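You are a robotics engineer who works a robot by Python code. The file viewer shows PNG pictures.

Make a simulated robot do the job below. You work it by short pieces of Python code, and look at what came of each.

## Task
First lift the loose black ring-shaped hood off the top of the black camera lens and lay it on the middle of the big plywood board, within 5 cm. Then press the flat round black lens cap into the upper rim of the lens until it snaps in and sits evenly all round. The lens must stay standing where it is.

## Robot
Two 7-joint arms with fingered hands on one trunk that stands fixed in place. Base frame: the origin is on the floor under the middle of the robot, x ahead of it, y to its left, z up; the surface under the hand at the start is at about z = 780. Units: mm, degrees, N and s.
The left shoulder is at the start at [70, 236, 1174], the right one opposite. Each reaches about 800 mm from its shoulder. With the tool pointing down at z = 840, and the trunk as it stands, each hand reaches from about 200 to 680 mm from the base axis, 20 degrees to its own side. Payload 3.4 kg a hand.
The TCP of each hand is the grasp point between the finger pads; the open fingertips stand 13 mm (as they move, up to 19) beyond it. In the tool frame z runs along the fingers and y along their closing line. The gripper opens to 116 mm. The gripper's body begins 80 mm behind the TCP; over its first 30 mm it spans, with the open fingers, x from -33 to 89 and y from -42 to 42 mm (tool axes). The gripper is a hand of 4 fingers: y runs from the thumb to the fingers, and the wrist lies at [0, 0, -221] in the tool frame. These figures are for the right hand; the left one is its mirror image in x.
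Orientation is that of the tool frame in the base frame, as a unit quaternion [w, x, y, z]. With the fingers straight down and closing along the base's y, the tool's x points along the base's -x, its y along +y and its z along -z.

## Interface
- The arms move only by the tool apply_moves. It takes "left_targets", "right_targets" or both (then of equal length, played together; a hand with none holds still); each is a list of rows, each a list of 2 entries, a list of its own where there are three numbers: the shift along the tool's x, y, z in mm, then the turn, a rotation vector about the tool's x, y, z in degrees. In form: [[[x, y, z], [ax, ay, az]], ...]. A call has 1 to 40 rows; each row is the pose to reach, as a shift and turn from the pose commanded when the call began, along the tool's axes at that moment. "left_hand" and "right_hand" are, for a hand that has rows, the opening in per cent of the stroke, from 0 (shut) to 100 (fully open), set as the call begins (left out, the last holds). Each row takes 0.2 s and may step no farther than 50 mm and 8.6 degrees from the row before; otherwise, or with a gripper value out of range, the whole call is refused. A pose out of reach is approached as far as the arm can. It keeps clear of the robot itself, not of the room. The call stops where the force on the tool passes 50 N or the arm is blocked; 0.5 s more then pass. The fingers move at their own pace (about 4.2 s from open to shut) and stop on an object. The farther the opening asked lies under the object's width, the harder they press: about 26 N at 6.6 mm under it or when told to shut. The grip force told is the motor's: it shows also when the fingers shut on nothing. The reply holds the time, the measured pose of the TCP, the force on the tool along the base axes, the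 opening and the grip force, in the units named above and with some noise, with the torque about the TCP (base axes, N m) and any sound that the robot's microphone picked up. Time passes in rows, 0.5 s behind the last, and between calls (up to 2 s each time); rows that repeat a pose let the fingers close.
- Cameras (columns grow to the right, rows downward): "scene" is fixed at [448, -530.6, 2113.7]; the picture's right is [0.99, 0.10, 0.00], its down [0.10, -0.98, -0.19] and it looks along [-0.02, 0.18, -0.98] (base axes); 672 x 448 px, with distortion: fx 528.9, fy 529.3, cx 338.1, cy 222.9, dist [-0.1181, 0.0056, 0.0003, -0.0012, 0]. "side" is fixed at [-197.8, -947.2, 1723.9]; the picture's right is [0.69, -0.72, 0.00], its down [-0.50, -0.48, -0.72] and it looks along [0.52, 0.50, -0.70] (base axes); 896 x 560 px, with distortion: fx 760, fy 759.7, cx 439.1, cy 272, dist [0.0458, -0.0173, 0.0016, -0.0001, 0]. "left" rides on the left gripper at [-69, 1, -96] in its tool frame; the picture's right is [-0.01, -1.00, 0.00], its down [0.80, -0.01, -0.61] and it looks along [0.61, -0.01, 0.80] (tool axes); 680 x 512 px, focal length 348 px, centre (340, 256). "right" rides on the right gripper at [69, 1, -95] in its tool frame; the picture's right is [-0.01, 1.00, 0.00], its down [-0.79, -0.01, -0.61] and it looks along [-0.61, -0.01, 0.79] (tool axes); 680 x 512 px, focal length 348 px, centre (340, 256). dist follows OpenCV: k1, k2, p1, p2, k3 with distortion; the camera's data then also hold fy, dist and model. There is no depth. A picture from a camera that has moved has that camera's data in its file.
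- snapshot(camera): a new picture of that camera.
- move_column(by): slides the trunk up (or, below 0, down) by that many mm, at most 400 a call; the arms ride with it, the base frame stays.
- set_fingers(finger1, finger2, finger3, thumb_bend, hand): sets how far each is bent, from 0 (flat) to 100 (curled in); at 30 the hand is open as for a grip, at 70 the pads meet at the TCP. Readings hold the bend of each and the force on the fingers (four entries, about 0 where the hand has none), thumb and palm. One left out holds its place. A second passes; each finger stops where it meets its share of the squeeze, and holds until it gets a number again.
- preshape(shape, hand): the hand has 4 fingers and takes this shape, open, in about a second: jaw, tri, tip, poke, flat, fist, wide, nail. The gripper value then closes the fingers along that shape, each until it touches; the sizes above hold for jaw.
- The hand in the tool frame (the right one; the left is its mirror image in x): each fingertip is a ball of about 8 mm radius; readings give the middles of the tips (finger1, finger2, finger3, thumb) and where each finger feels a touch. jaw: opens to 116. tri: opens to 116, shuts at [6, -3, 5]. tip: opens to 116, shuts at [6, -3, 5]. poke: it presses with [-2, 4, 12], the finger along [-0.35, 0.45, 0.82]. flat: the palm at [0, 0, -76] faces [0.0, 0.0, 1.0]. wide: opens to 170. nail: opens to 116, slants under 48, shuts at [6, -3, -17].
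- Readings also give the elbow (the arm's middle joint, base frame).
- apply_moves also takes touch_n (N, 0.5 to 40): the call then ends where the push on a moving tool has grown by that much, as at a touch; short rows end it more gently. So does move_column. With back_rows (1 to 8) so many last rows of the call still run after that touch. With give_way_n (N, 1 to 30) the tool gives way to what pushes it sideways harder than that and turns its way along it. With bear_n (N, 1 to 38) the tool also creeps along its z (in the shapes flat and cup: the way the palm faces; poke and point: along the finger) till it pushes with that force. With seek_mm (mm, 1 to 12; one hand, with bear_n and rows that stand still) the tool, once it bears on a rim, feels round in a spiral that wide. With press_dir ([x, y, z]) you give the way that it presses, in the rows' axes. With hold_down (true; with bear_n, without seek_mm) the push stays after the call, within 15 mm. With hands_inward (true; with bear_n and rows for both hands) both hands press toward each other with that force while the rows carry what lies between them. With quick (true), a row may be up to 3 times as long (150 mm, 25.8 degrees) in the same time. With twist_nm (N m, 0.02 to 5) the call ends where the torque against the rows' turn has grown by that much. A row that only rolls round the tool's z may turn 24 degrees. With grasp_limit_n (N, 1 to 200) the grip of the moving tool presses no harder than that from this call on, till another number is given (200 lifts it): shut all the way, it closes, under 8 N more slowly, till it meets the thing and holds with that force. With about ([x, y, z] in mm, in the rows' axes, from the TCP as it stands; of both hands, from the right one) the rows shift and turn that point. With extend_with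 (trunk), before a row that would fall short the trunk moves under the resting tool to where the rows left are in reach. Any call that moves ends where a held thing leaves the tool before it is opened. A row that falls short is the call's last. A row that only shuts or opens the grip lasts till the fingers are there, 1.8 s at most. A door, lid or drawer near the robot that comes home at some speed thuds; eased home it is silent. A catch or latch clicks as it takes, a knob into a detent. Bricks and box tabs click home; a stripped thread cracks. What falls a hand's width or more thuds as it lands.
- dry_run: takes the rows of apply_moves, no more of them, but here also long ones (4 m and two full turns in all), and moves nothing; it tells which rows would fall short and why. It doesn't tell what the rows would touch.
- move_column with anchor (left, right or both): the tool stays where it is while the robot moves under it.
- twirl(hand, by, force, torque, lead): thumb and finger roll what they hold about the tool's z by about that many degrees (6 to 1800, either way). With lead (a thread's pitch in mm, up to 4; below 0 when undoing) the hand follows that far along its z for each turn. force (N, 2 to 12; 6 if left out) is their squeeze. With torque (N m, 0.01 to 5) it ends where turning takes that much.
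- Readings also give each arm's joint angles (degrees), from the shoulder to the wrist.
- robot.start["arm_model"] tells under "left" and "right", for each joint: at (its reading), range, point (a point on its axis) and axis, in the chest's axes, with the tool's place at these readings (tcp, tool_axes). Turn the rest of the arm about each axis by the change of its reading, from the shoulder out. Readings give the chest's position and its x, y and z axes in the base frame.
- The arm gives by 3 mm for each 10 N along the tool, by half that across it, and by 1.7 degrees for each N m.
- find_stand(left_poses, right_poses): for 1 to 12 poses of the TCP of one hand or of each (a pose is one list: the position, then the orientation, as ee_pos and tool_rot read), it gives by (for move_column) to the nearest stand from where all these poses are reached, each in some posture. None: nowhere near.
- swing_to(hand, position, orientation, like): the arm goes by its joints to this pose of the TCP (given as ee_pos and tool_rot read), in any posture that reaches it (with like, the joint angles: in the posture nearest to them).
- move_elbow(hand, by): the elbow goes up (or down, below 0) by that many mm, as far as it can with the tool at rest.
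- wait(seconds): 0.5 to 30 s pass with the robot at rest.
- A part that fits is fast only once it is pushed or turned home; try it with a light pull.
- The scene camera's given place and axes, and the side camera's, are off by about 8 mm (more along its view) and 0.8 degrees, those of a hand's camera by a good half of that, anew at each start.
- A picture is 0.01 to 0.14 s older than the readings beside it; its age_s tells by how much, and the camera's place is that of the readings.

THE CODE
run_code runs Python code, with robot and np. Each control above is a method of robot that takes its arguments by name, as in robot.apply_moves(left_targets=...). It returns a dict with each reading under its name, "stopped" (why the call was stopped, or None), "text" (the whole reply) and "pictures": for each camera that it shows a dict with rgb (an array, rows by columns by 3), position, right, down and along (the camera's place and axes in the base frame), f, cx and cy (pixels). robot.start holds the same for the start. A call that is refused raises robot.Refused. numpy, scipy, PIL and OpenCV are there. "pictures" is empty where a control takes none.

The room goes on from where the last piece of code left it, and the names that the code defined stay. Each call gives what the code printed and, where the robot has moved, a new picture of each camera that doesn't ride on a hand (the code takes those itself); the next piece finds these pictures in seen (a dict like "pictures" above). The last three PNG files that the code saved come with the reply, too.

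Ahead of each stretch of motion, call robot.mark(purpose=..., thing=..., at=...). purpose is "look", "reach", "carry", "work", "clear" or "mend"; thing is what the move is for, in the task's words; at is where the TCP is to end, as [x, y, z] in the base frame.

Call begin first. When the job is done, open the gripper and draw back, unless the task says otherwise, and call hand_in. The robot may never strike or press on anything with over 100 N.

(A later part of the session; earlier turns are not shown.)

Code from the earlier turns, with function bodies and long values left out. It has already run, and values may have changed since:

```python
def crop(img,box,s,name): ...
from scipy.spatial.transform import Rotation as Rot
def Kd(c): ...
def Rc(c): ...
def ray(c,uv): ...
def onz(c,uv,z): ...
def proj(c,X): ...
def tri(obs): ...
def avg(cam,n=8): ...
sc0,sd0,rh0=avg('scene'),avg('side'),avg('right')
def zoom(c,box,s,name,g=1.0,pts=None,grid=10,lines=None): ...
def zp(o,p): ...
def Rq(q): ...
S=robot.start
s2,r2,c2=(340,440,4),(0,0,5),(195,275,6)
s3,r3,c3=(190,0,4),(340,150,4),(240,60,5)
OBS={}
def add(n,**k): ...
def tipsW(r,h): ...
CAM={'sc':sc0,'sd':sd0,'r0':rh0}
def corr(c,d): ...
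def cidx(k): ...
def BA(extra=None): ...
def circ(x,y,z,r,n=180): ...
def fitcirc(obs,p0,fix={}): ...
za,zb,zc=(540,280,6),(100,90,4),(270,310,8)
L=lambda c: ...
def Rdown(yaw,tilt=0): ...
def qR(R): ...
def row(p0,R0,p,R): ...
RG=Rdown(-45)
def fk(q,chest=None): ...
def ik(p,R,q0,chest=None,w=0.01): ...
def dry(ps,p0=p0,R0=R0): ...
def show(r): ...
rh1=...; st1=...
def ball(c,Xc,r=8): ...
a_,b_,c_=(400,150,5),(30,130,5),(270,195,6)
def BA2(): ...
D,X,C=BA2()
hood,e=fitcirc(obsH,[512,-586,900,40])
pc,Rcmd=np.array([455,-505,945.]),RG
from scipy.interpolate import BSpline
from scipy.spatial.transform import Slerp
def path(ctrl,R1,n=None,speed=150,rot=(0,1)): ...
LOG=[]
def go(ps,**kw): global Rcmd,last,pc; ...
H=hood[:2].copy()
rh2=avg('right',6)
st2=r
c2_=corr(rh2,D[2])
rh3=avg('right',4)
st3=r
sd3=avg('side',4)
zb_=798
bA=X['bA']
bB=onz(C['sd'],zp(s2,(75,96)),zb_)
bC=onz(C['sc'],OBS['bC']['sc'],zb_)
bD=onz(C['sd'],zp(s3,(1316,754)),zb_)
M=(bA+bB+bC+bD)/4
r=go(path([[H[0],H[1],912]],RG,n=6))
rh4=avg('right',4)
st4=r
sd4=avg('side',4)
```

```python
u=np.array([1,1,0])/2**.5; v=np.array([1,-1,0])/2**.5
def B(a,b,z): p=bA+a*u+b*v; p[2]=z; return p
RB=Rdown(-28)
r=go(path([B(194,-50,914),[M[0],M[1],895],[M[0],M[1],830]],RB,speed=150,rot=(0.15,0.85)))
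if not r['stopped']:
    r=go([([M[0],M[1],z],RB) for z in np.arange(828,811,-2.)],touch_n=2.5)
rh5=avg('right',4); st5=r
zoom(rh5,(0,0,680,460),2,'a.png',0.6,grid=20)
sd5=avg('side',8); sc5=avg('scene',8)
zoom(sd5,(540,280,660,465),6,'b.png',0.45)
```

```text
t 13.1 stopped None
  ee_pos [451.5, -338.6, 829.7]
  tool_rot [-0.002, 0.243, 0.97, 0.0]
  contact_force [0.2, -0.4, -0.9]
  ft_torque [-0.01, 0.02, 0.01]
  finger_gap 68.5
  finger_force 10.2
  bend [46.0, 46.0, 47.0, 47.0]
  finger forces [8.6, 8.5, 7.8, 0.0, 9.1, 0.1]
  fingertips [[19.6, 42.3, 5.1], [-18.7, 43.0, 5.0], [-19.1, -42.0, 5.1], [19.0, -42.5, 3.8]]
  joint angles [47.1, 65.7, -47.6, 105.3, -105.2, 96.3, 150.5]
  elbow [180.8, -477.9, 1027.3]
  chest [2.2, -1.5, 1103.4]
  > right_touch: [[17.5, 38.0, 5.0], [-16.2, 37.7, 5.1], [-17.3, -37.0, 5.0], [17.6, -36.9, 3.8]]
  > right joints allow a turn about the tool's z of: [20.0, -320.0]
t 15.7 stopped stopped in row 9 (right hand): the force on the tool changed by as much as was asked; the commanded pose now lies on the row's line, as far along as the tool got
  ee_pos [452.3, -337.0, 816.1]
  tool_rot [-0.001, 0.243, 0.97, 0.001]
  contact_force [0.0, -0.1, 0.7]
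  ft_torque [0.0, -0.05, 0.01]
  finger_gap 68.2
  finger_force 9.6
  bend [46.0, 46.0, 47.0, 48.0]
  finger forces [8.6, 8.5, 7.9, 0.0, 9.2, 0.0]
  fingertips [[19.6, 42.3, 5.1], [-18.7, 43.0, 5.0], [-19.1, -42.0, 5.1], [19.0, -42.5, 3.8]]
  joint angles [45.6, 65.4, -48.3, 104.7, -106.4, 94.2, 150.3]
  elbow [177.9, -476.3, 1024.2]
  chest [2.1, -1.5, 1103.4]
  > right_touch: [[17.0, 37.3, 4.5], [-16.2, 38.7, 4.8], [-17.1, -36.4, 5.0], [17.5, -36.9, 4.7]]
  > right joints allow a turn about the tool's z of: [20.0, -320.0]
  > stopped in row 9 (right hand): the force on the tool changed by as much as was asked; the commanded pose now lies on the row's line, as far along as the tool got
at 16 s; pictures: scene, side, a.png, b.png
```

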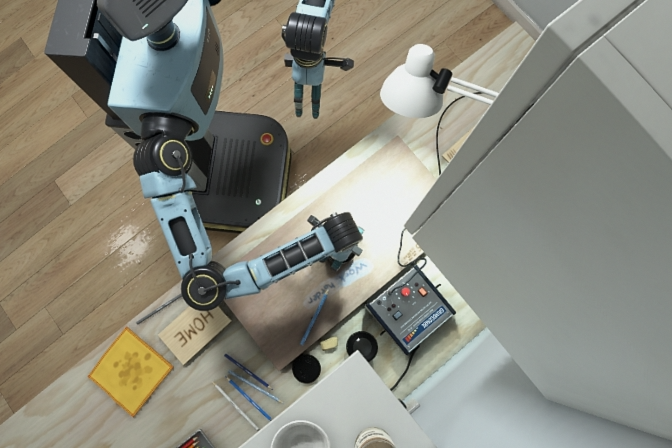

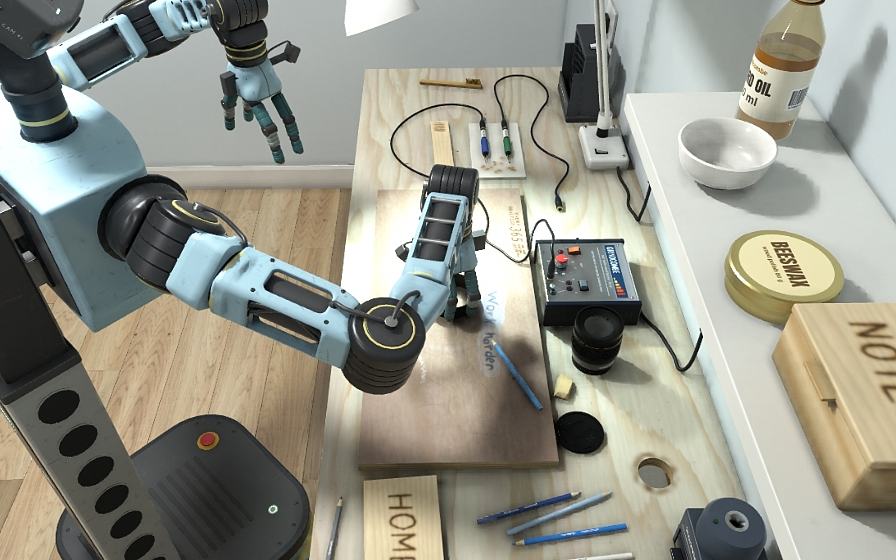

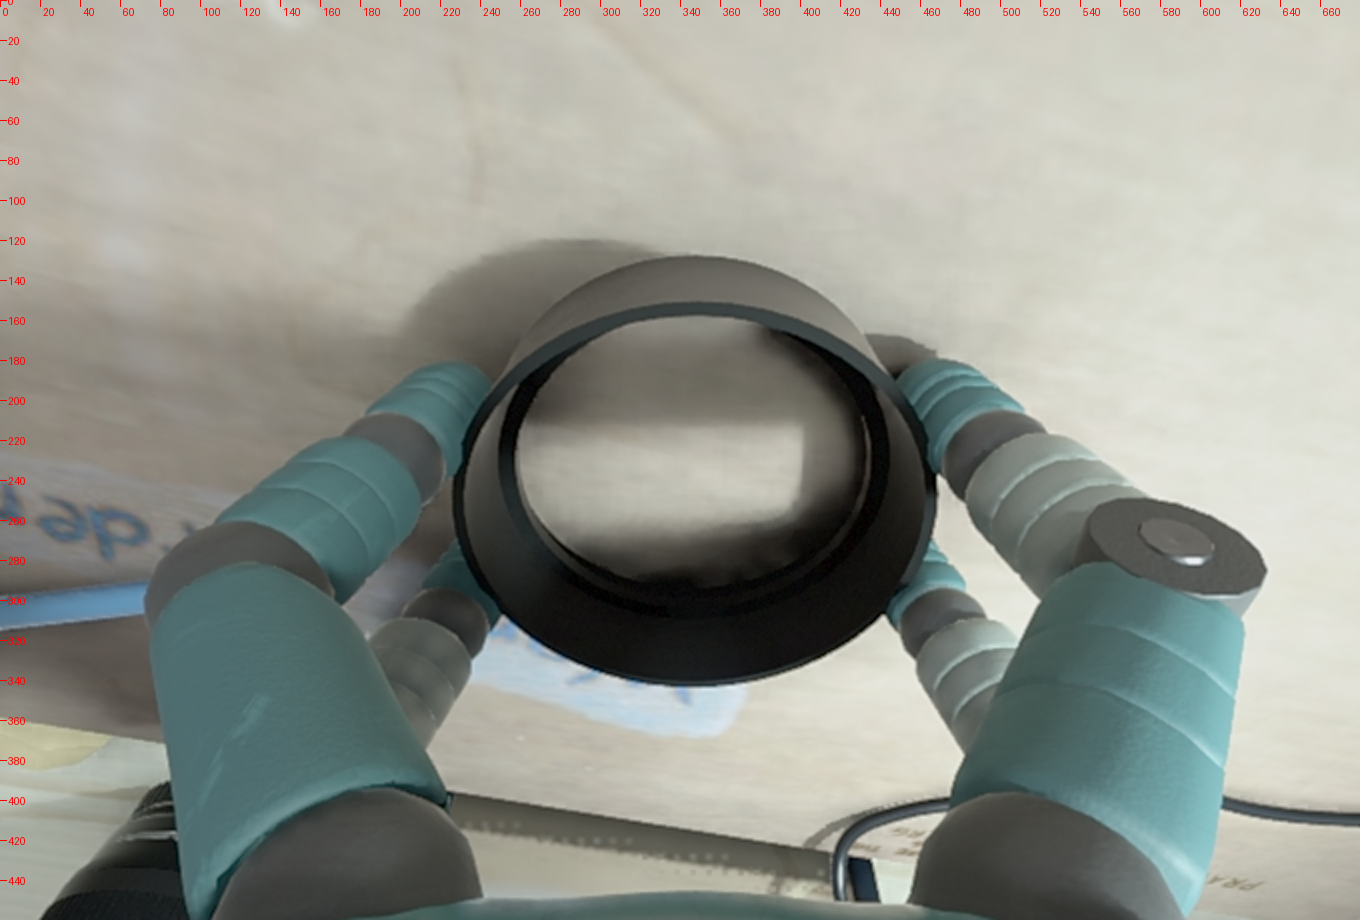

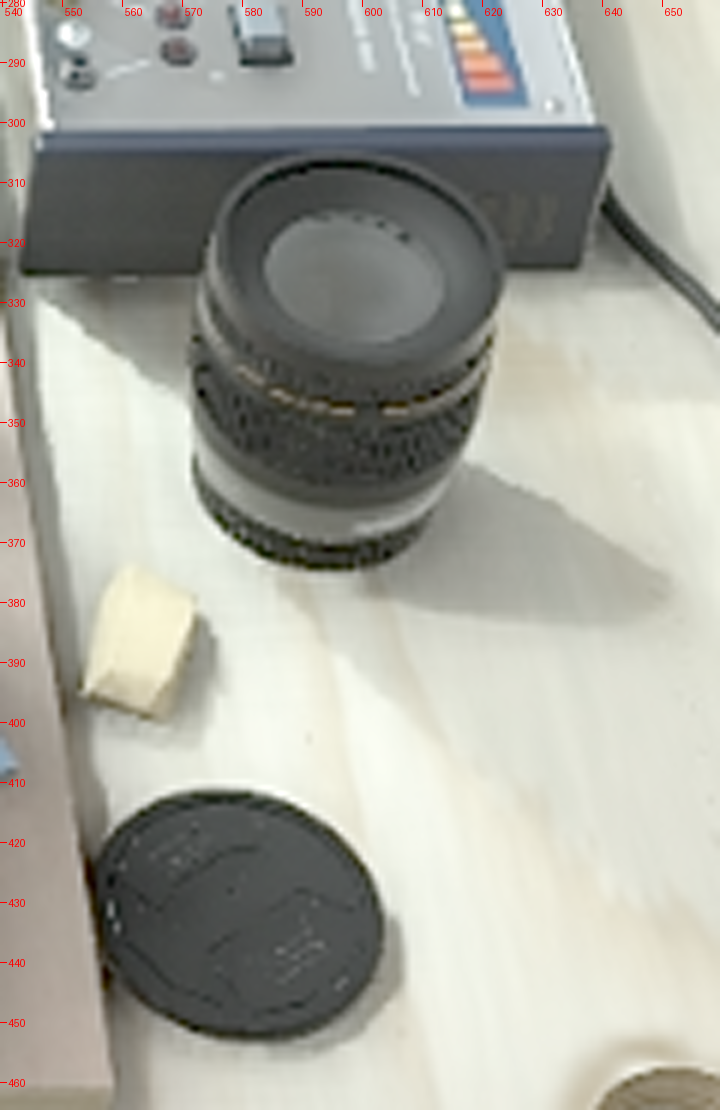

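```python
CAM['r4']=rh4
c4=corr(rh4,D[2]); pp=proj(c4,np.array(list(X.values())))
zoom(rh4,(450,90,680,290),5,'a.png',0.8,pts=pp)
zoom(rh4,(20,0,300,150),5,'b.png',0.45)
zoom(rh4,(250,70,440,270),5,'c.png',0.45)
```

```text
at 16 s; pictures: a.png, b.png, c.png
```

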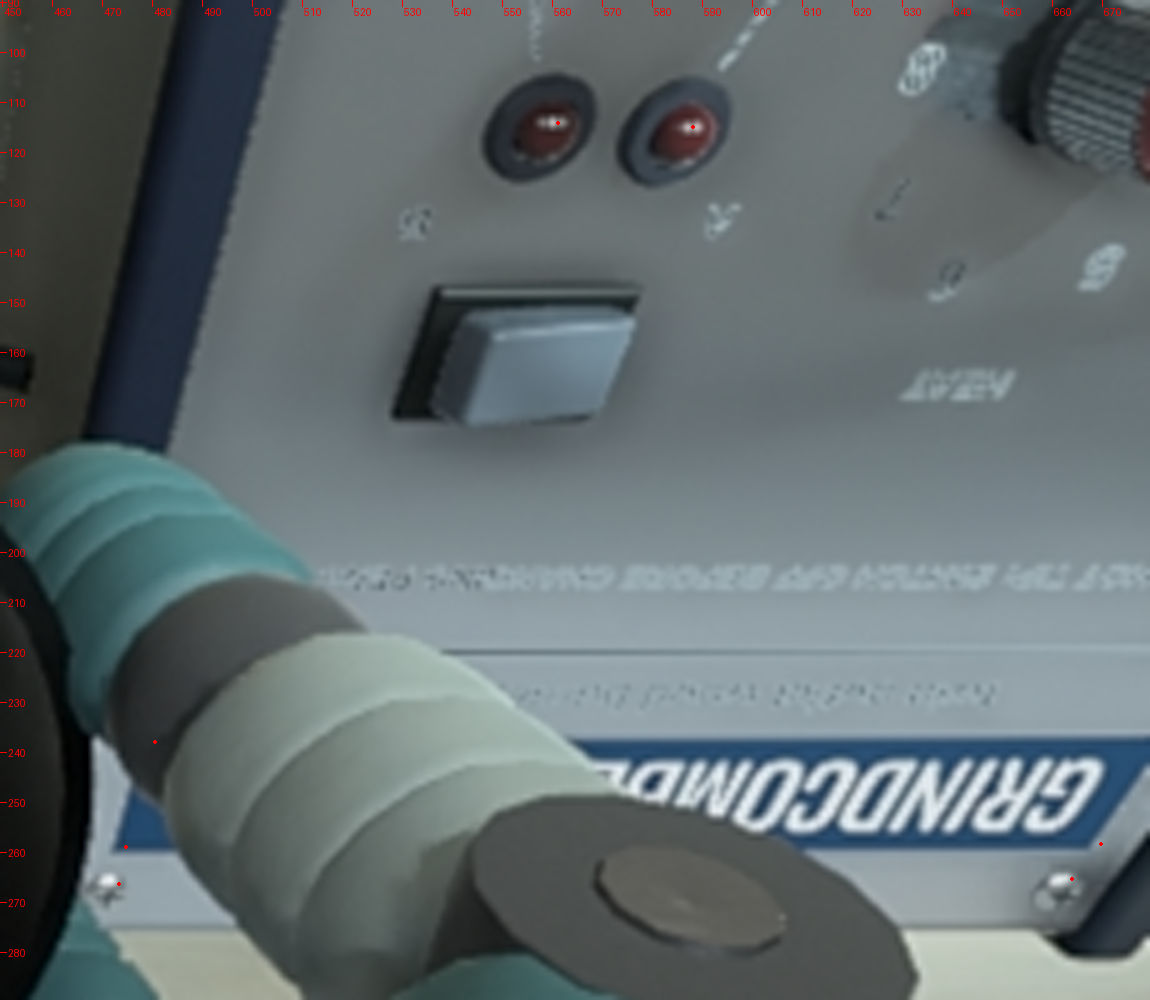

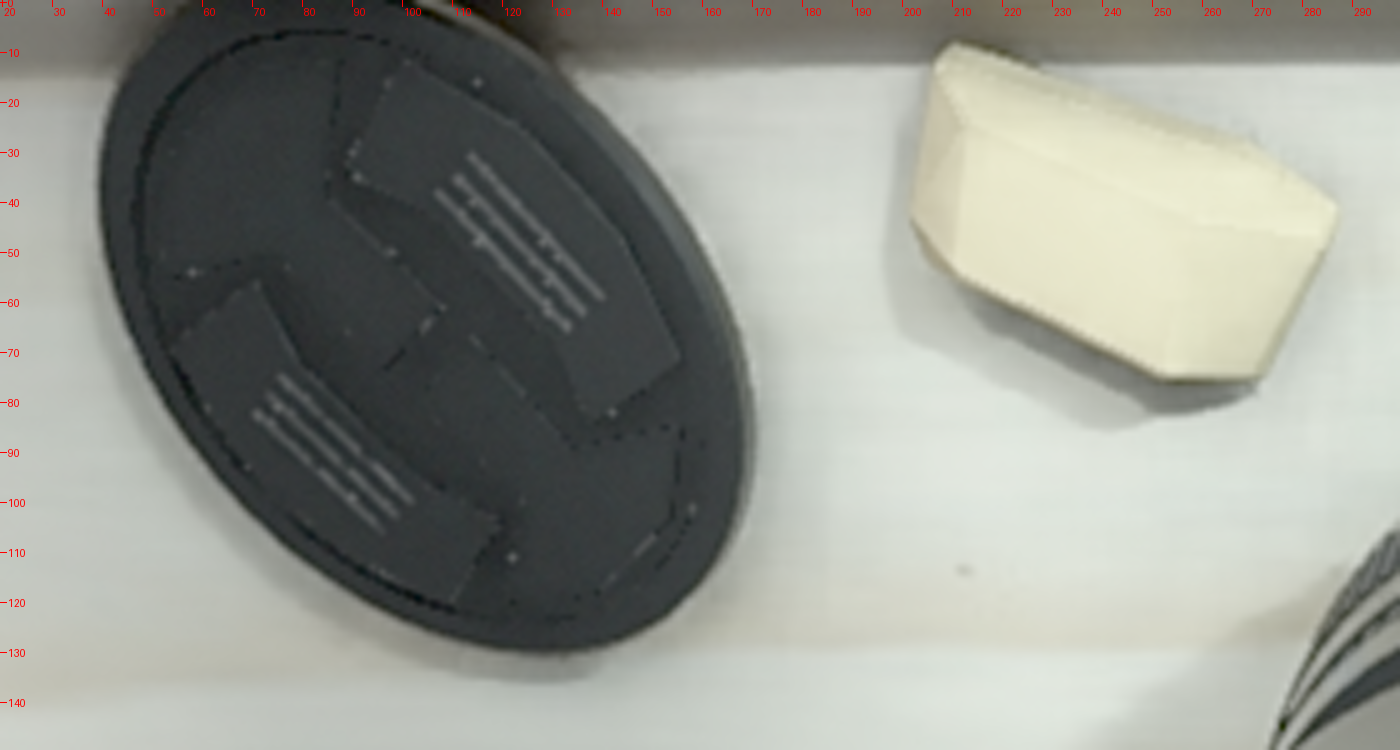

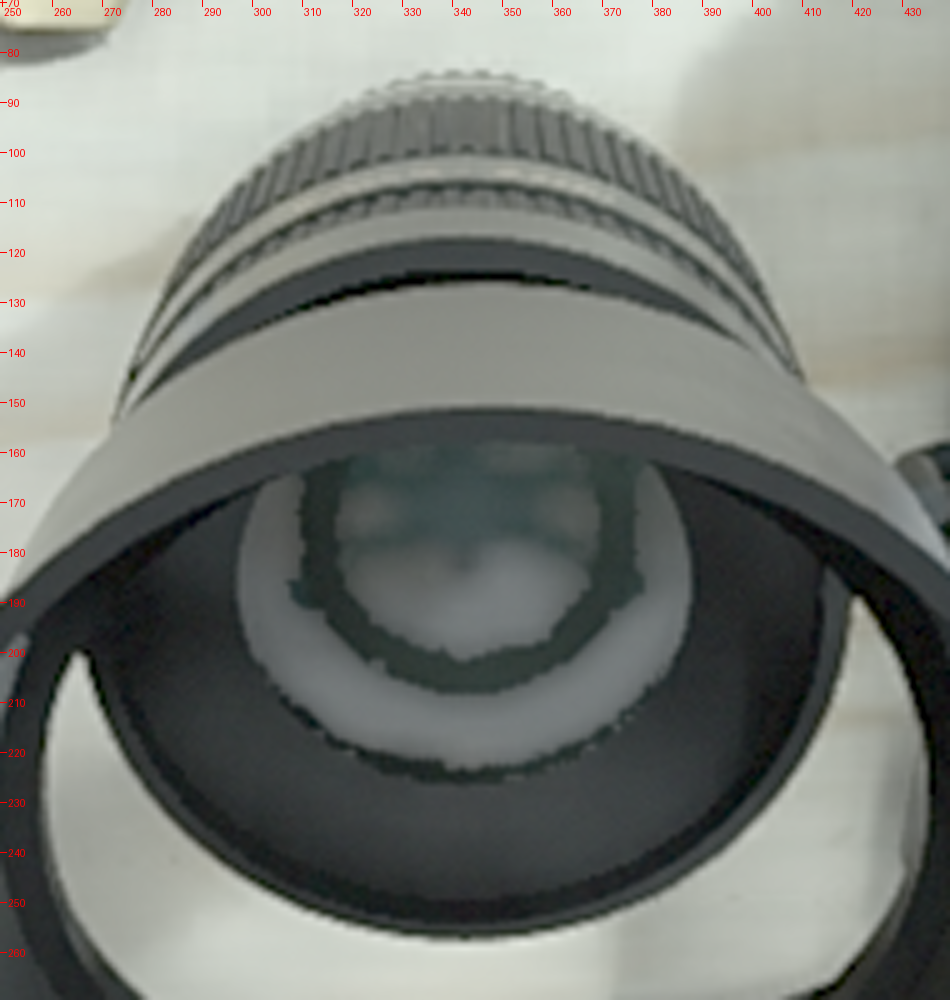

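```python
a4,b4,c4_=(450,90,5),(20,0,5),(250,70,5)
for n,p in [('led2',(679,132)),('led3',(544,129)),('scr1',(106,888)),('scr2',(1059,889)),('l3',(112,851)),('l2',(1090,850))]: add(n,r4=zp(a4,p))
add('dot',r4=zp(b4,(963,570)),r1=(251.3,219.8),r0=zp(r2,(960,1031)))
D,X,C=BA2()
for n in ['bA','dot','ptip1']: print(n,X[n])
obsC=[(C['sd'],zp(za,p)) for p in [(225,790),(150,808),(320,822),(385,920)]]
obsC+=[(C['sc'],zp(zc,p)) for p in [(180,470),(293,585),(406,470),(373,388),(373,550),(213,551)]]
obsC+=[(C['r0'],zp(zb,p)) for p in [(107,250),(135,192),(130,325),(350,375)]]
obsC+=[(C['r1'],zp(b_,p)) for p in [(531,260),(810,510),(900,485),(950,435)]]
obsC+=[(C['r4'],zp(b4,p)) for p in [(99,190),(125,55),(160,400),(300,560),(550,655),(680,605),(741,440),(690,260),(580,125),(430,12)]]
cap,e=fitcirc(obsC,[396,-647,785,35]); print('cap',cap,e)
obsL=[(C['r4'],zp(c4_,p)) for p in [(465,237),(300,275),(630,275),(160,375),(470,939),(85,665),(150,785),(290,897),(650,895),(780,780),(851,605)]]
obsL+=[(C['sd'],zp(za,p)) for p in [(340,149),(205,245),(506,275),(370,360),(440,175),(250,175)]]
rim,e=fitcirc(obsL,[527,-575,865,36]); print('rim',rim,e)
bA=X['bA']
print('cap rel',(cap[:3]-bA)@u,(cap[:3]-bA)@v)
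for p,z in [((910,220),788),((955,275),793),((1160,378),793),((935,62),788),((962,122),793)]:
    q=onz(C['r4'],zp(b4,p),z); print('eraser',(q-bA)@u,(q-bA)@v)
for p in [(100,158.5),(200,158.3),(400,157.6)]:
    q=onz(C['r1'],p,798); print('edge',(q-bA)@u,(q-bA)@v)
zoom(rh4,(20,0,300,150),5,'b.png',0.45,lines=[proj(C['r4'],circ(*cap)),proj(C['r4'],circ(*(cap-[0,0,3,0]))),proj(C['r4'],circ(cap[0],cap[1],780,31))])
zoom(rh4,(250,70,440,270),5,'c.png',0.45,lines=[proj(C['r4'],circ(*rim)),proj(C['r4'],circ(*(rim-[0,0,0,2.5]))),proj(C['r4'],circ(*(rim-[0,0,4,2.5])))])
zoom(sd5,(545,400,615,465),12,'a.png',0.45,lines=[proj(C['sd'],circ(*cap)),proj(C['sd'],circ(*(cap-[0,0,3,0]))),proj(C['sd'],circ(cap[0],cap[1],780,31))])
```

```text
rms 0.522406115128495 max 2.3500107757847672
[[  3.69  -3.3  -10.6   -0.13  -0.63  -0.03]
 [ -1.47  -0.77   1.1   -0.16   0.32   0.06]
 [ -2.37  -1.13 -12.28  -0.02   0.17   0.09]]
[[3.97 2.97 3.1  0.14 0.19 0.11]
 [2.51 3.02 2.41 0.16 0.13 0.09]
 [0.68 0.61 0.69 0.2  0.19 0.15]]
[[ 0.2   0.02 -0.95 -0.02 -0.   -0.02]
 [ 0.1  -0.17  0.34  0.   -0.   -0.07]
 [ 0.52 -0.12  0.   -0.02 -0.09  0.05]]
bA [ 332.2  -656.01  797.98]
dot [ 456.46 -624.59  779.67]
ptip1 [ 323.89 -704.24  782.82]
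cap [ 399.02 -644.38  786.35   34.8 ] 0.41834141969210425
rim [ 525.94 -574.84  868.83   35.74] 0.7337049984707849
cap rel 55.475610523491426 39.02219951682106
eraser 115.69291958152365 25.95704149143578
eraser 121.13779232649608 30.74690918507148
eraser 142.3170781989437 41.21175821784928
eraser 121.95977328350125 11.507121048134767
eraser 125.17770098748477 16.579048531815854
edge 11.154507369748456 0.24358607777254415
edge 86.22667330230324 0.7469993312273323
edge 235.58413618592533 1.5176357706664068
at 16 s; pictures: b.png, c.png, a.png
```

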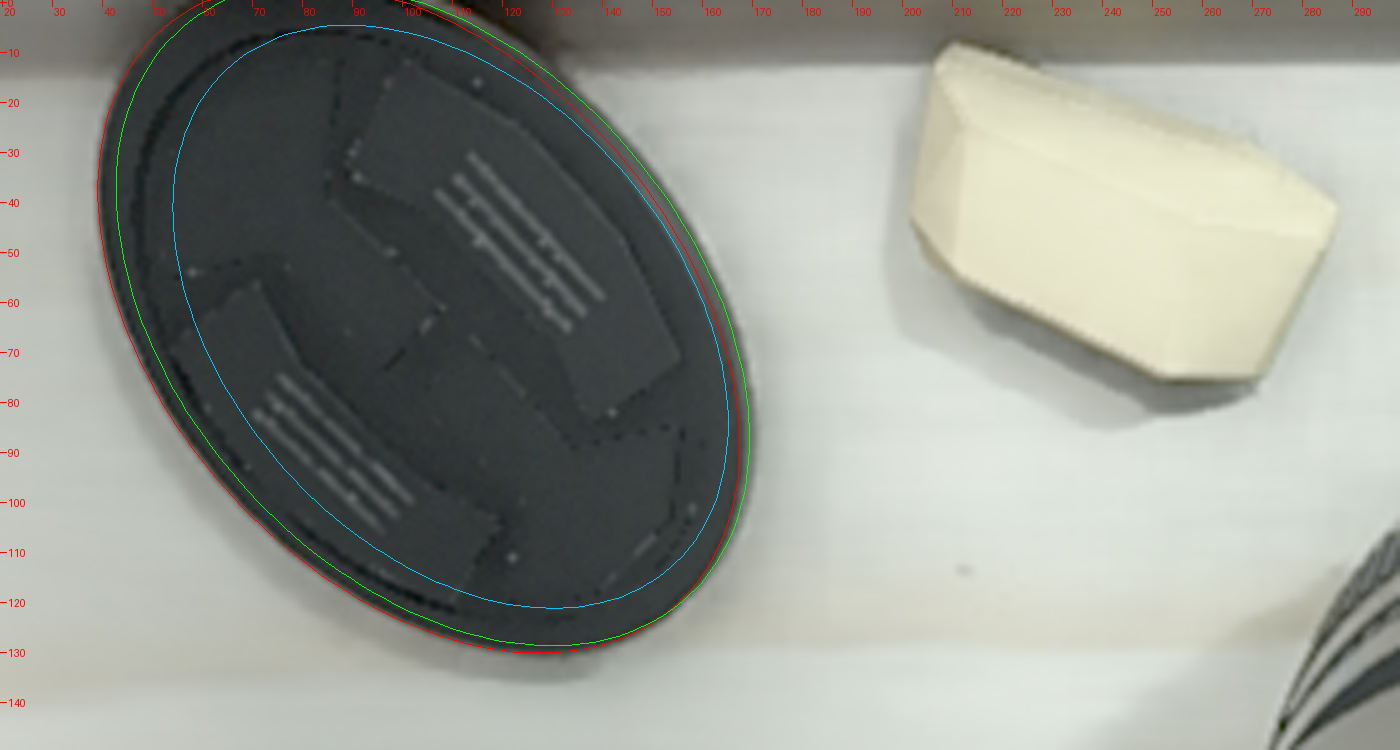

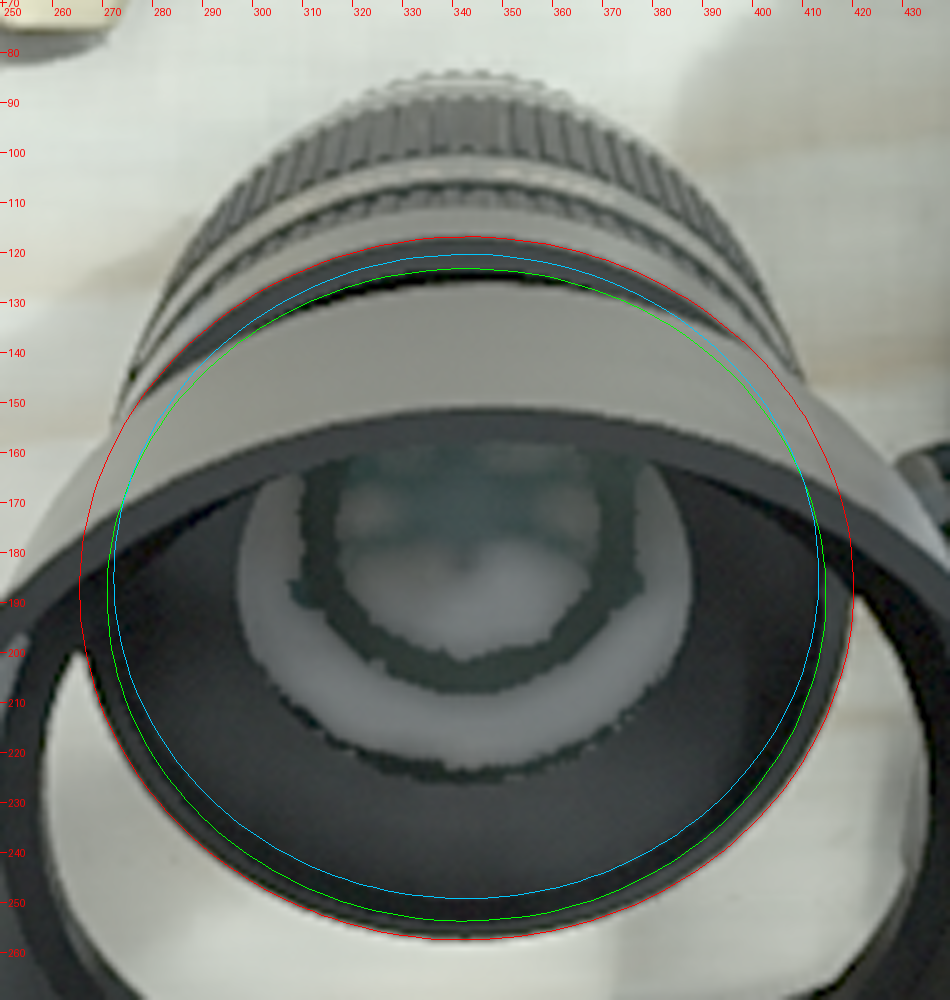

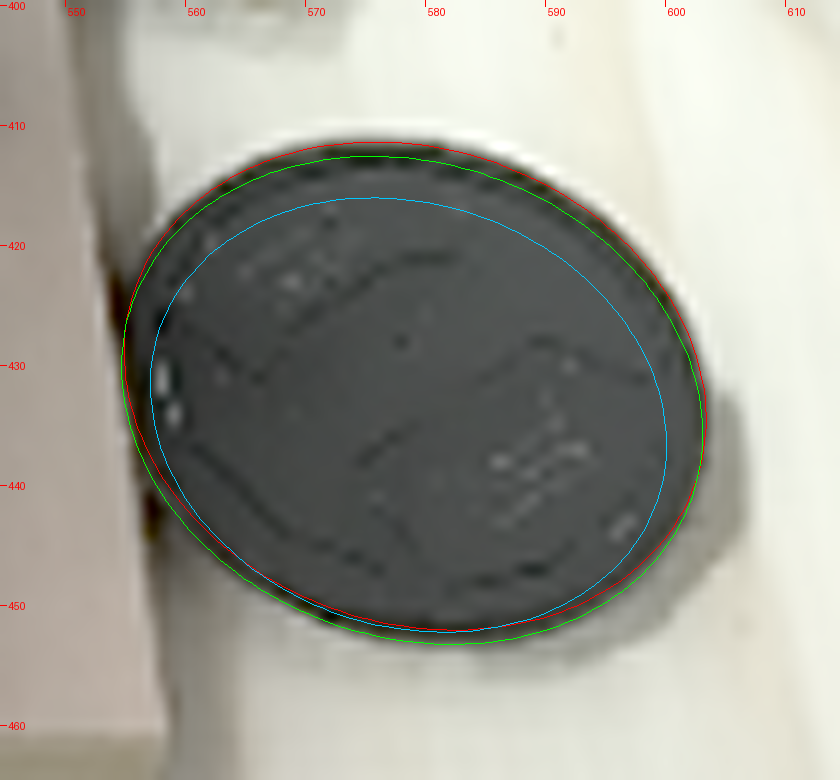

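```python
pc=np.array([M[0],M[1],816.0]); Rcmd=RB
robot.mark(purpose='clear',thing='the black ring-shaped hood',at=[float(M[0]),float(M[1]),856])
ps=[(pc.copy(),RB)]*3+path([[M[0],M[1],856]],RB,n=4)
r=go(ps,right_hand=78)
K=cap[:2].copy()
if not r['stopped']:
    robot.mark(purpose='reach',thing='the flat round black lens cap',at=[float(K[0]),float(K[1]),793])
    r=go(path([[M[0]-10,M[1]-55,872],[K[0],K[1],868],[K[0],K[1],814]],RG,speed=170,rot=(0.05,0.8)),right_hand=68)
rh6=avg('right',6); st6=r
c6=corr(rh6,D[2])
zoom(rh6,(120,40,580,380),3,'a.png',0.45,grid=20,lines=[proj(c6,circ(*cap))]+[ball(c6,t) for t in tipsW(r,'right')])
sd6=avg('side',4)
zoom(sd6,(520,340,660,480),6,'b.png',0.5)
```

```text
t 18.3 stopped None
  ee_pos [452.5, -338.6, 855.1]
  tool_rot [-0.002, 0.243, 0.97, 0.0]
  contact_force [0.0, -0.9, -0.1]
  ft_torque [0.02, 0.01, 0.0]
  finger_gap 91.7
  finger_force 0.1
  bend [39.0, 39.0, 39.0, 39.0]
  finger forces [0.0, 0.1, 0.0, 0.0, 0.1, 0.1]
  fingertips [[18.6, 54.2, 4.5], [-18.9, 53.2, 5.0], [-18.5, -53.0, 5.0], [19.2, -53.8, 5.8]]
  joint angles [49.4, 65.7, -46.1, 105.8, -103.5, 99.8, 150.8]
  elbow [184.0, -476.9, 1032.4]
  chest [2.2, -1.5, 1103.4]
  > right joints allow a turn about the tool's z of: [20.0, -320.0]
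t 21.0 stopped None
  ee_pos [397.6, -644.6, 813.6]
  tool_rot [0.0, 0.383, 0.924, 0.0]
  contact_force [0.0, 0.4, 0.3]
  ft_torque [0.04, -0.03, -0.01]
  finger_gap 79.5
  finger_force 0.1
  bend [43.0, 43.0, 43.0, 43.0]
  finger forces [0.1, 0.0, 0.1, 0.0, 0.0, 0.0]
  fingertips [[18.9, 48.4, 4.5], [-19.2, 46.7, 4.8], [-18.9, -47.1, 4.9], [19.1, -46.6, 4.9]]
  joint angles [40.0, 80.7, -42.8, 61.6, -95.1, 84.4, 112.9]
  elbow [129.1, -503.7, 1068.5]
  chest [1.9, -2.2, 1103.4]
  > right joints allow a turn about the tool's z of: [60.0, -280.0]
at 21 s; pictures: scene, side, a.png, b.png
```

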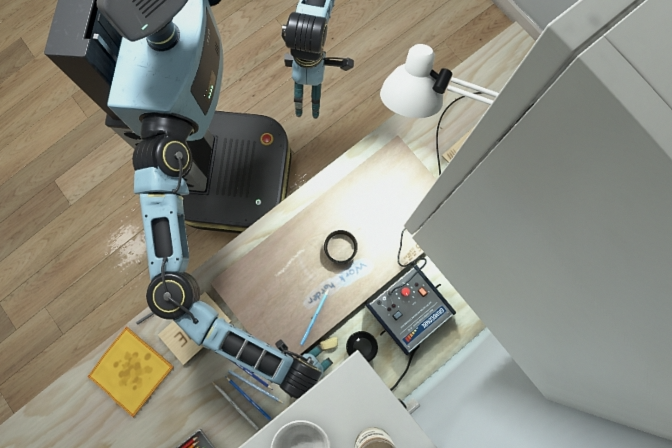

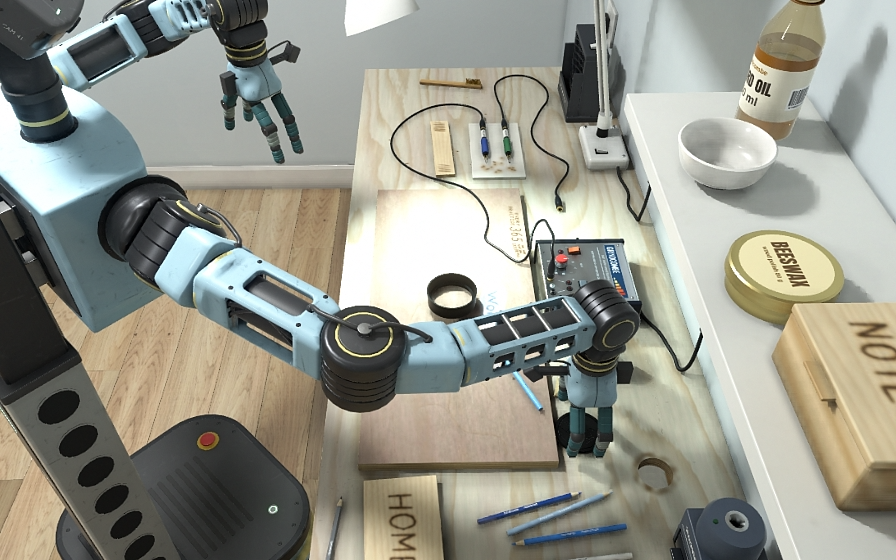

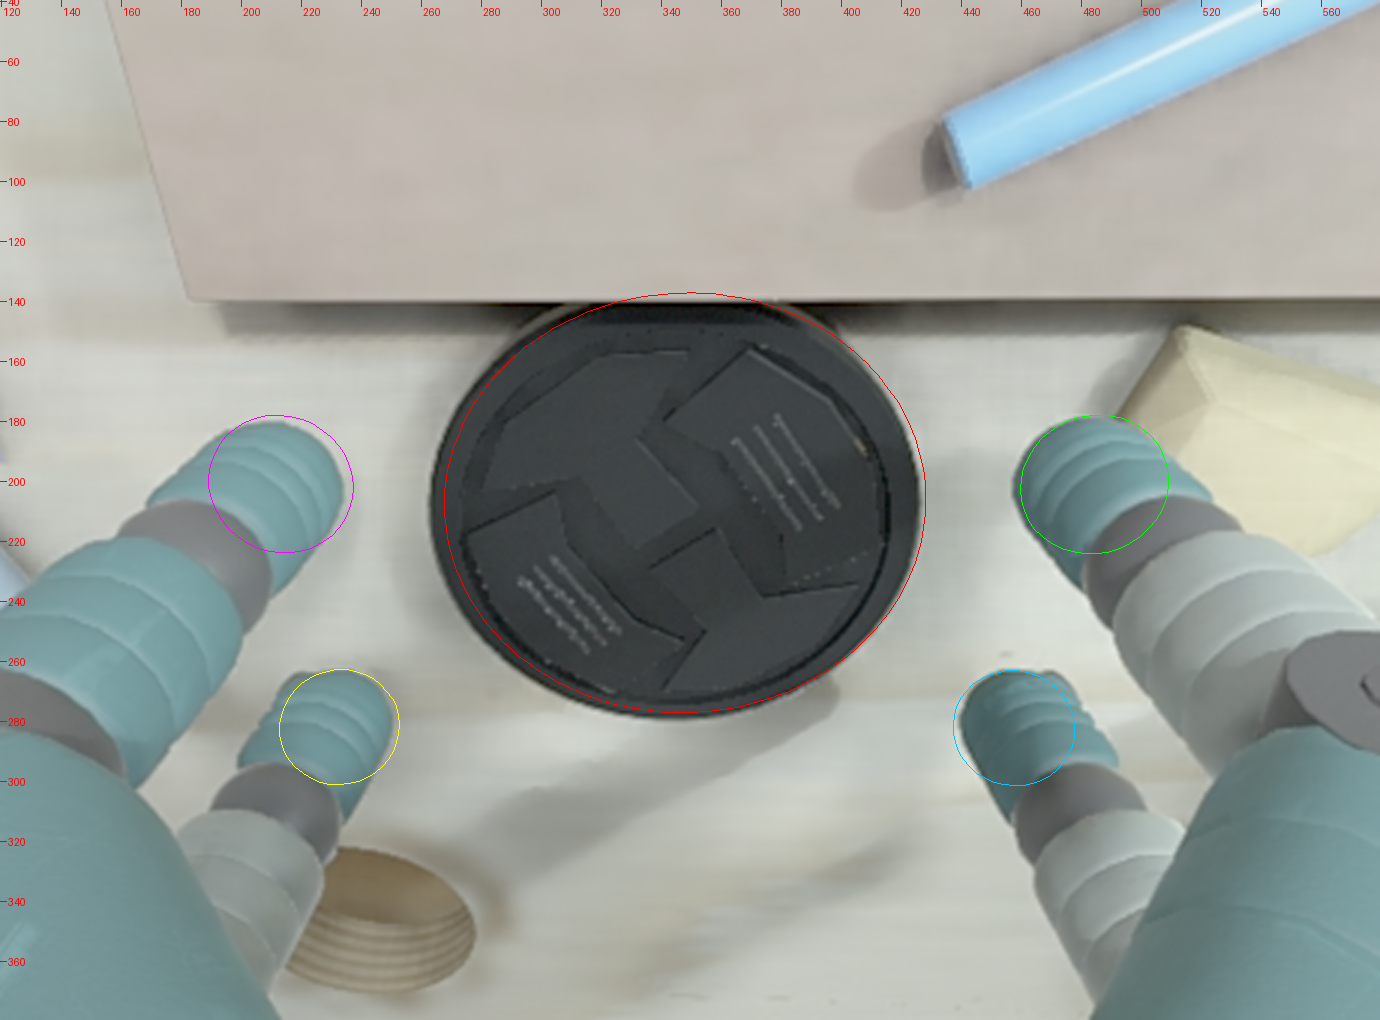

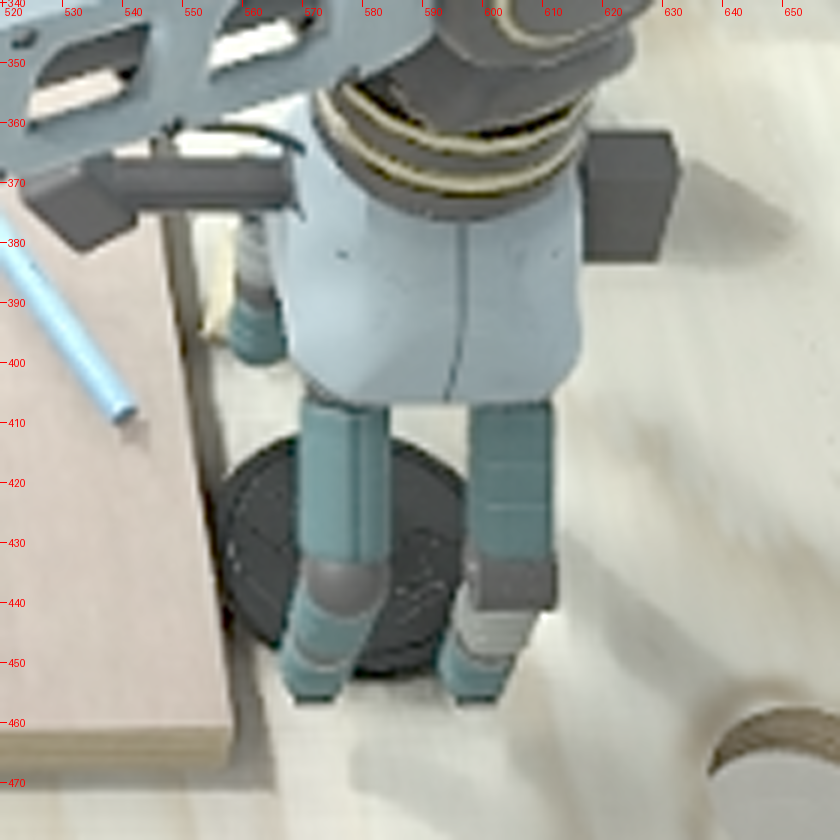

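```python
views=[(rh0,S),(rh1,st1),(rh2,st2),(rh3,st3),(rh4,st4),(rh5,st5),(rh6,st6)]
T=[]
for c,s in views:
    Rt=Rq(s['right_tool_rot']);pt=np.array(s['right_ee_pos']); T.append([Rt.T@(c['position']-pt),Rt.T@c['right'],Rt.T@c['down'],Rt.T@c['along']])
T=np.array(T); print(T[:,0]); Tm=T.mean(0); print(np.round(Tm,4).tolist())
camN=dict(position=Tm[0],right=Tm[1],down=Tm[2],along=Tm[3],f=348.,cx=340.,cy=256.)
cT=corr(camN,D[2])
from scipy.ndimage import map_coordinates,gaussian_filter1d
def edges(c,cam,p,angs,w=5,sign=1,g=1.0):
    im=(c['rgbf'].mean(2)/255)**g; out=[]
    for a in np.radians(angs):
        d=np.array([np.cos(a),np.sin(a),0]);tt=np.array([-d[1],d[0],0])
        q=proj(cam,[p[:3]+p[3]*d,p[:3]+p[3]*d+.1*tt,p[:3]+(p[3]+1)*d]);t=q[1]-q[0];n=np.array([t[1],-t[0]]);n/=np.linalg.norm(n)
        if n@(q[2]-q[0])<0:n=-n
        s=np.arange(-w,w+.01,.1);L=q[0]+s[:,None]*n
        pr=map_coordinates(im,[L[:,1],L[:,0]],order=1);gr=gaussian_filter1d(pr,6,order=1,mode='nearest')*sign
        out.append(L[np.argmax(gr)])
    return np.array(out)
pT=np.array([0,0,27,35.])
E=edges(rh6,cT,pT,np.arange(75,286,7),w=7)
for fx in ({},{2:26},{2:27},{3:35}):
    f_,e=fitcirc([(cT,q) for q in E],pT,fx); print(fx,f_,e)
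q=onz(cT,(455,257.3),33.9); print('dot',q, Rq(st6['right_tool_rot'])@q+st6['right_ee_pos'],X['dot'])
zoom(rh6,(240,120,450,300),5,'a.png',0.45,pts=E)
```

```text
[[ 68.09   0.64 -94.86]
 [ 69.43   2.   -94.45]
 [ 67.74   0.3  -94.95]
 [ 67.81   0.37 -94.95]
 [ 69.93   1.08 -95.64]
 [ 67.85  -0.63 -93.94]
 [ 69.58   1.1  -95.3 ]]
[[68.6328, 0.6925, -94.8704], [-0.0092, 1.0, -0.0002], [-0.7949, -0.0074, -0.6067], [-0.6067, -0.0055, 0.795]]
{} [  77.01   -1.6  -103.94    0.  ] 4.309134098631184e-08
{2: 26} [-1.55 -0.92 26.   35.26] 0.09055873646444408
{2: 27} [-2.16 -0.91 27.   35.53] 0.0912557230778112
{3: 35} [-0.96 -0.92 25.03 35.  ] 0.08988227985233657
dot [-29.36  54.33  33.9 ] [ 456.78 -626.97  779.7 ] [ 456.46 -624.59  779.67]
at 21 s; pictures: a.png
```

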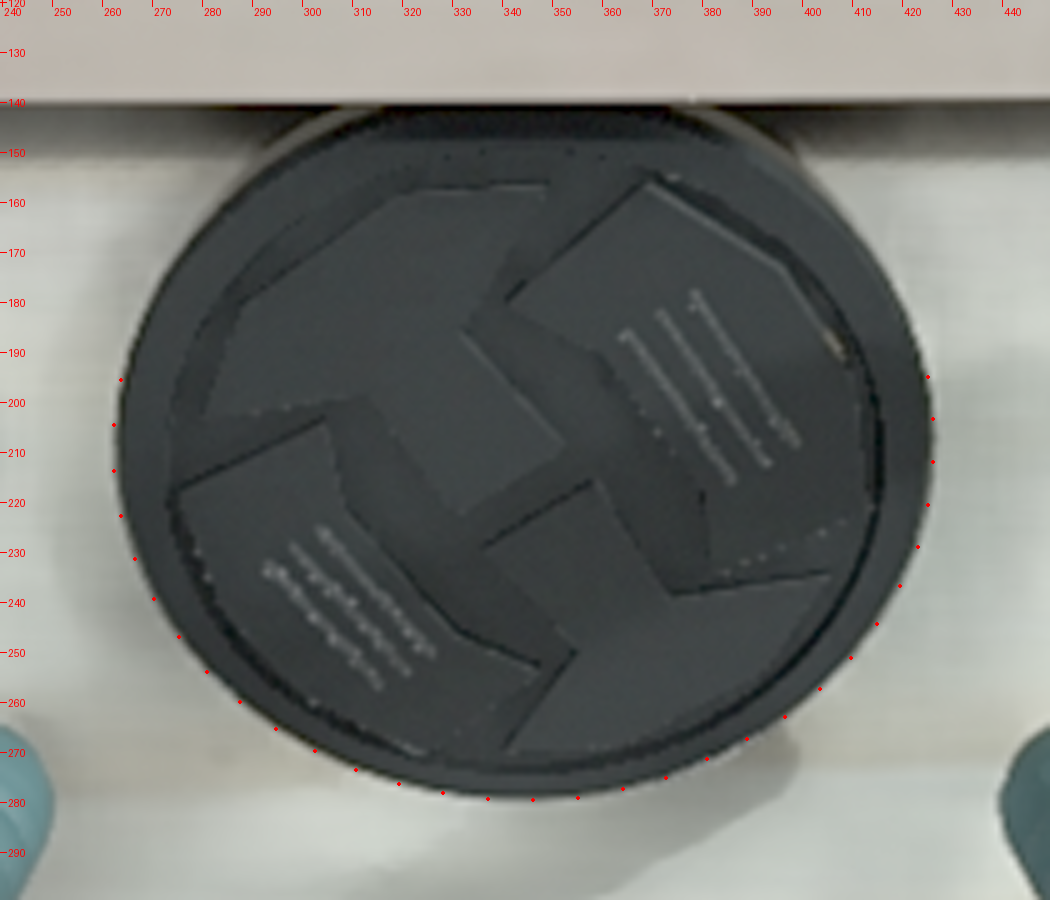

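```python
K2=(pc+RG@np.array([-1.0,-0.8,0]))[:2]
ps=[([K2[0],K2[1],z],RG) for z in [809,804,799,796,794,792.5,791,789.5,788,786.5,785]]
r=go(ps,touch_n=3)
rh7=avg('right',6); st7=r
pT=np.array([0,0,4,35.])
E=edges(rh7,cT,pT,list(range(80,105,5))+list(range(140,221,7))+list(range(260,285,5)),w=7)
for fx in ({3:35},{2:4}):
    f_,e=fitcirc([(cT,q) for q in E],pT,fx); print(fx,f_,e)
zoom(rh7,(160,110,540,350),3,'a.png',0.45,grid=20,pts=E)
sd7=avg('side',4)
zoom(sd7,(520,340,660,480),6,'b.png',0.5)
```

```text
t 23.0 stopped stopped in row 8 (right hand): the force on the tool changed by as much as was asked; the commanded pose now lies on the row's line, as far along as the tool got
  ee_pos [398.8, -647.0, 793.3]
  tool_rot [0.0, 0.383, 0.924, 0.001]
  contact_force [-0.5, -0.4, 1.6]
  ft_torque [0.05, 0.02, 0.01]
  finger_gap 78.2
  finger_force 0.1
  bend [43.0, 43.0, 43.0, 43.0]
  finger forces [0.3, 0.0, 0.1, 0.0, 0.0, 0.0]
  fingertips [[18.9, 48.4, 4.5], [-19.2, 46.7, 4.8], [-19.0, -46.6, 3.6], [19.1, -46.6, 4.9]]
  joint angles [38.9, 78.8, -43.4, 59.2, -95.4, 82.1, 111.8]
  elbow [134.8, -499.9, 1057.9]
  chest [1.8, -2.2, 1103.4]
  > right_touch: [[18.1, 51.9, 13.0], -, -, -]
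  > right joints allow a turn about the tool's z of: [60.0, -280.0]
  > stopped in row 8 (right hand): the force on the tool changed by as much as was asked; the commanded pose now lies on the row's line, as far along as the tool got
{3: 35} [ 1.21 -0.41  4.77 35.  ] 0.11555709447495313
{2: 4} [ 1.74 -0.42  4.   34.75] 0.1147373502214244
at 23 s; pictures: scene, side, a.png, b.png
```

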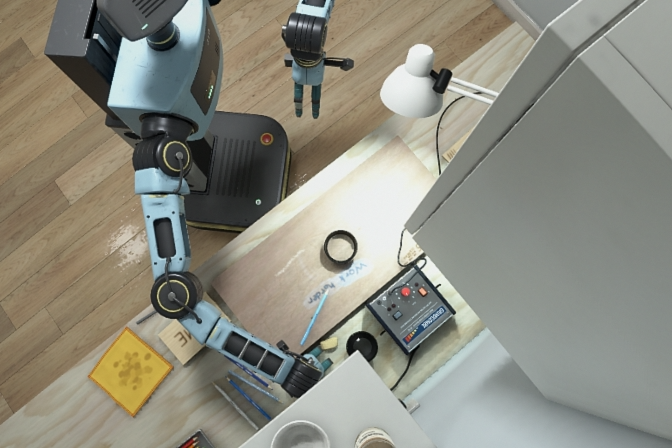

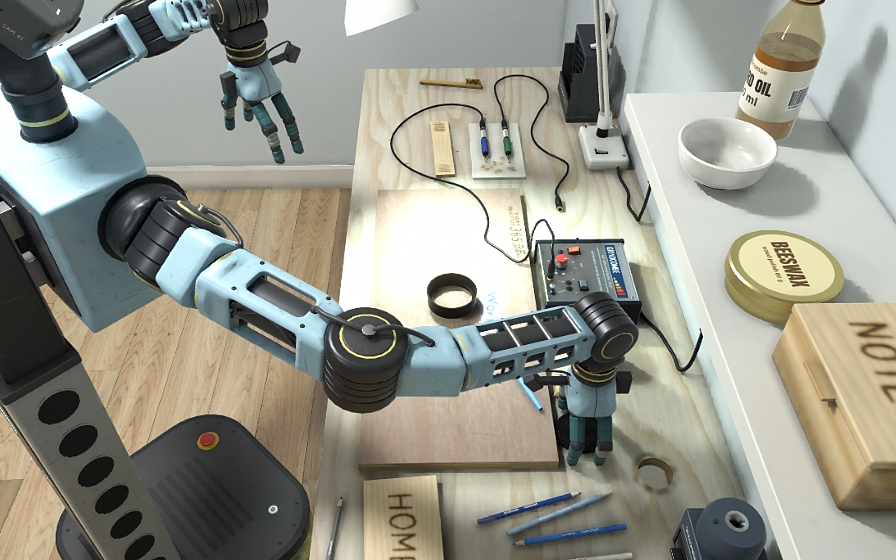

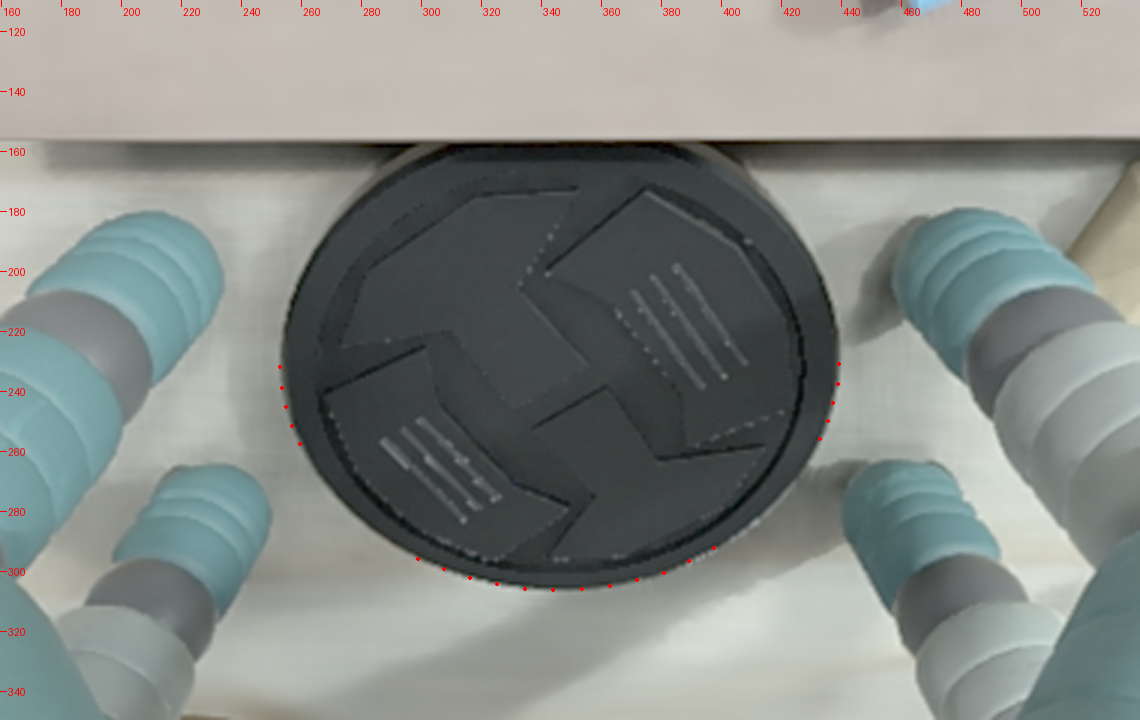

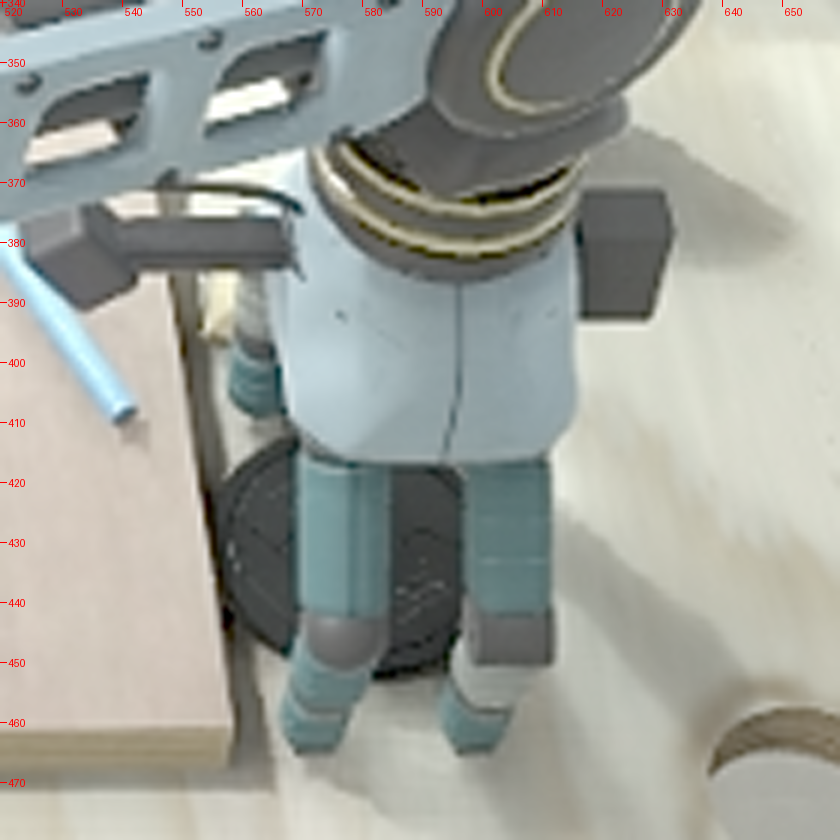

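```python
r=go([(pc,Rcmd)]*4,right_hand=38,grasp_limit_n=9,bear_n=3)
def capfit(c,name='a.png'):
    pT=np.array([0,0,4.5,35.])
    E=edges(c,cT,pT,list(range(150,211,5)),w=7)
    zoom(c,(200,120,500,340),4,name,0.45,grid=20,pts=E); return E
rh8=avg('right',6); st8=r
E=capfit(rh8)
```

```text
t 24.6 stopped None
  ee_pos [399.1, -646.0, 793.3]
  tool_rot [0.001, 0.383, 0.924, 0.0]
  contact_force [-0.2, -0.6, 3.2]
  ft_torque [-0.01, 0.01, 0.0]
  finger_gap 55.5
  finger_force 9.2
  bend [50.0, 50.0, 52.0, 51.0]
  finger forces [7.5, 8.5, 7.8, 0.0, 8.3, 0.0]
  fingertips [[19.3, 38.5, 4.9], [-19.7, 37.8, 4.9], [-19.4, -34.1, 5.6], [18.9, -35.4, 5.0]]
  joint angles [39.1, 78.7, -43.4, 59.0, -95.7, 82.2, 111.8]
  elbow [131.1, -498.9, 1060.3]
  chest [1.9, -2.2, 1104.4]
  > right_mean force: [-0.2, -0.49, 3.09]
  > right_touch: [[16.1, 32.9, 6.4], [-16.2, 32.0, 5.8], [-15.8, -30.4, 6.5], [16.8, -29.8, 5.6]]
  > right joints allow a turn about the tool's z of: [60.0, -280.0]
at 25 s; pictures: scene, side, a.png
```

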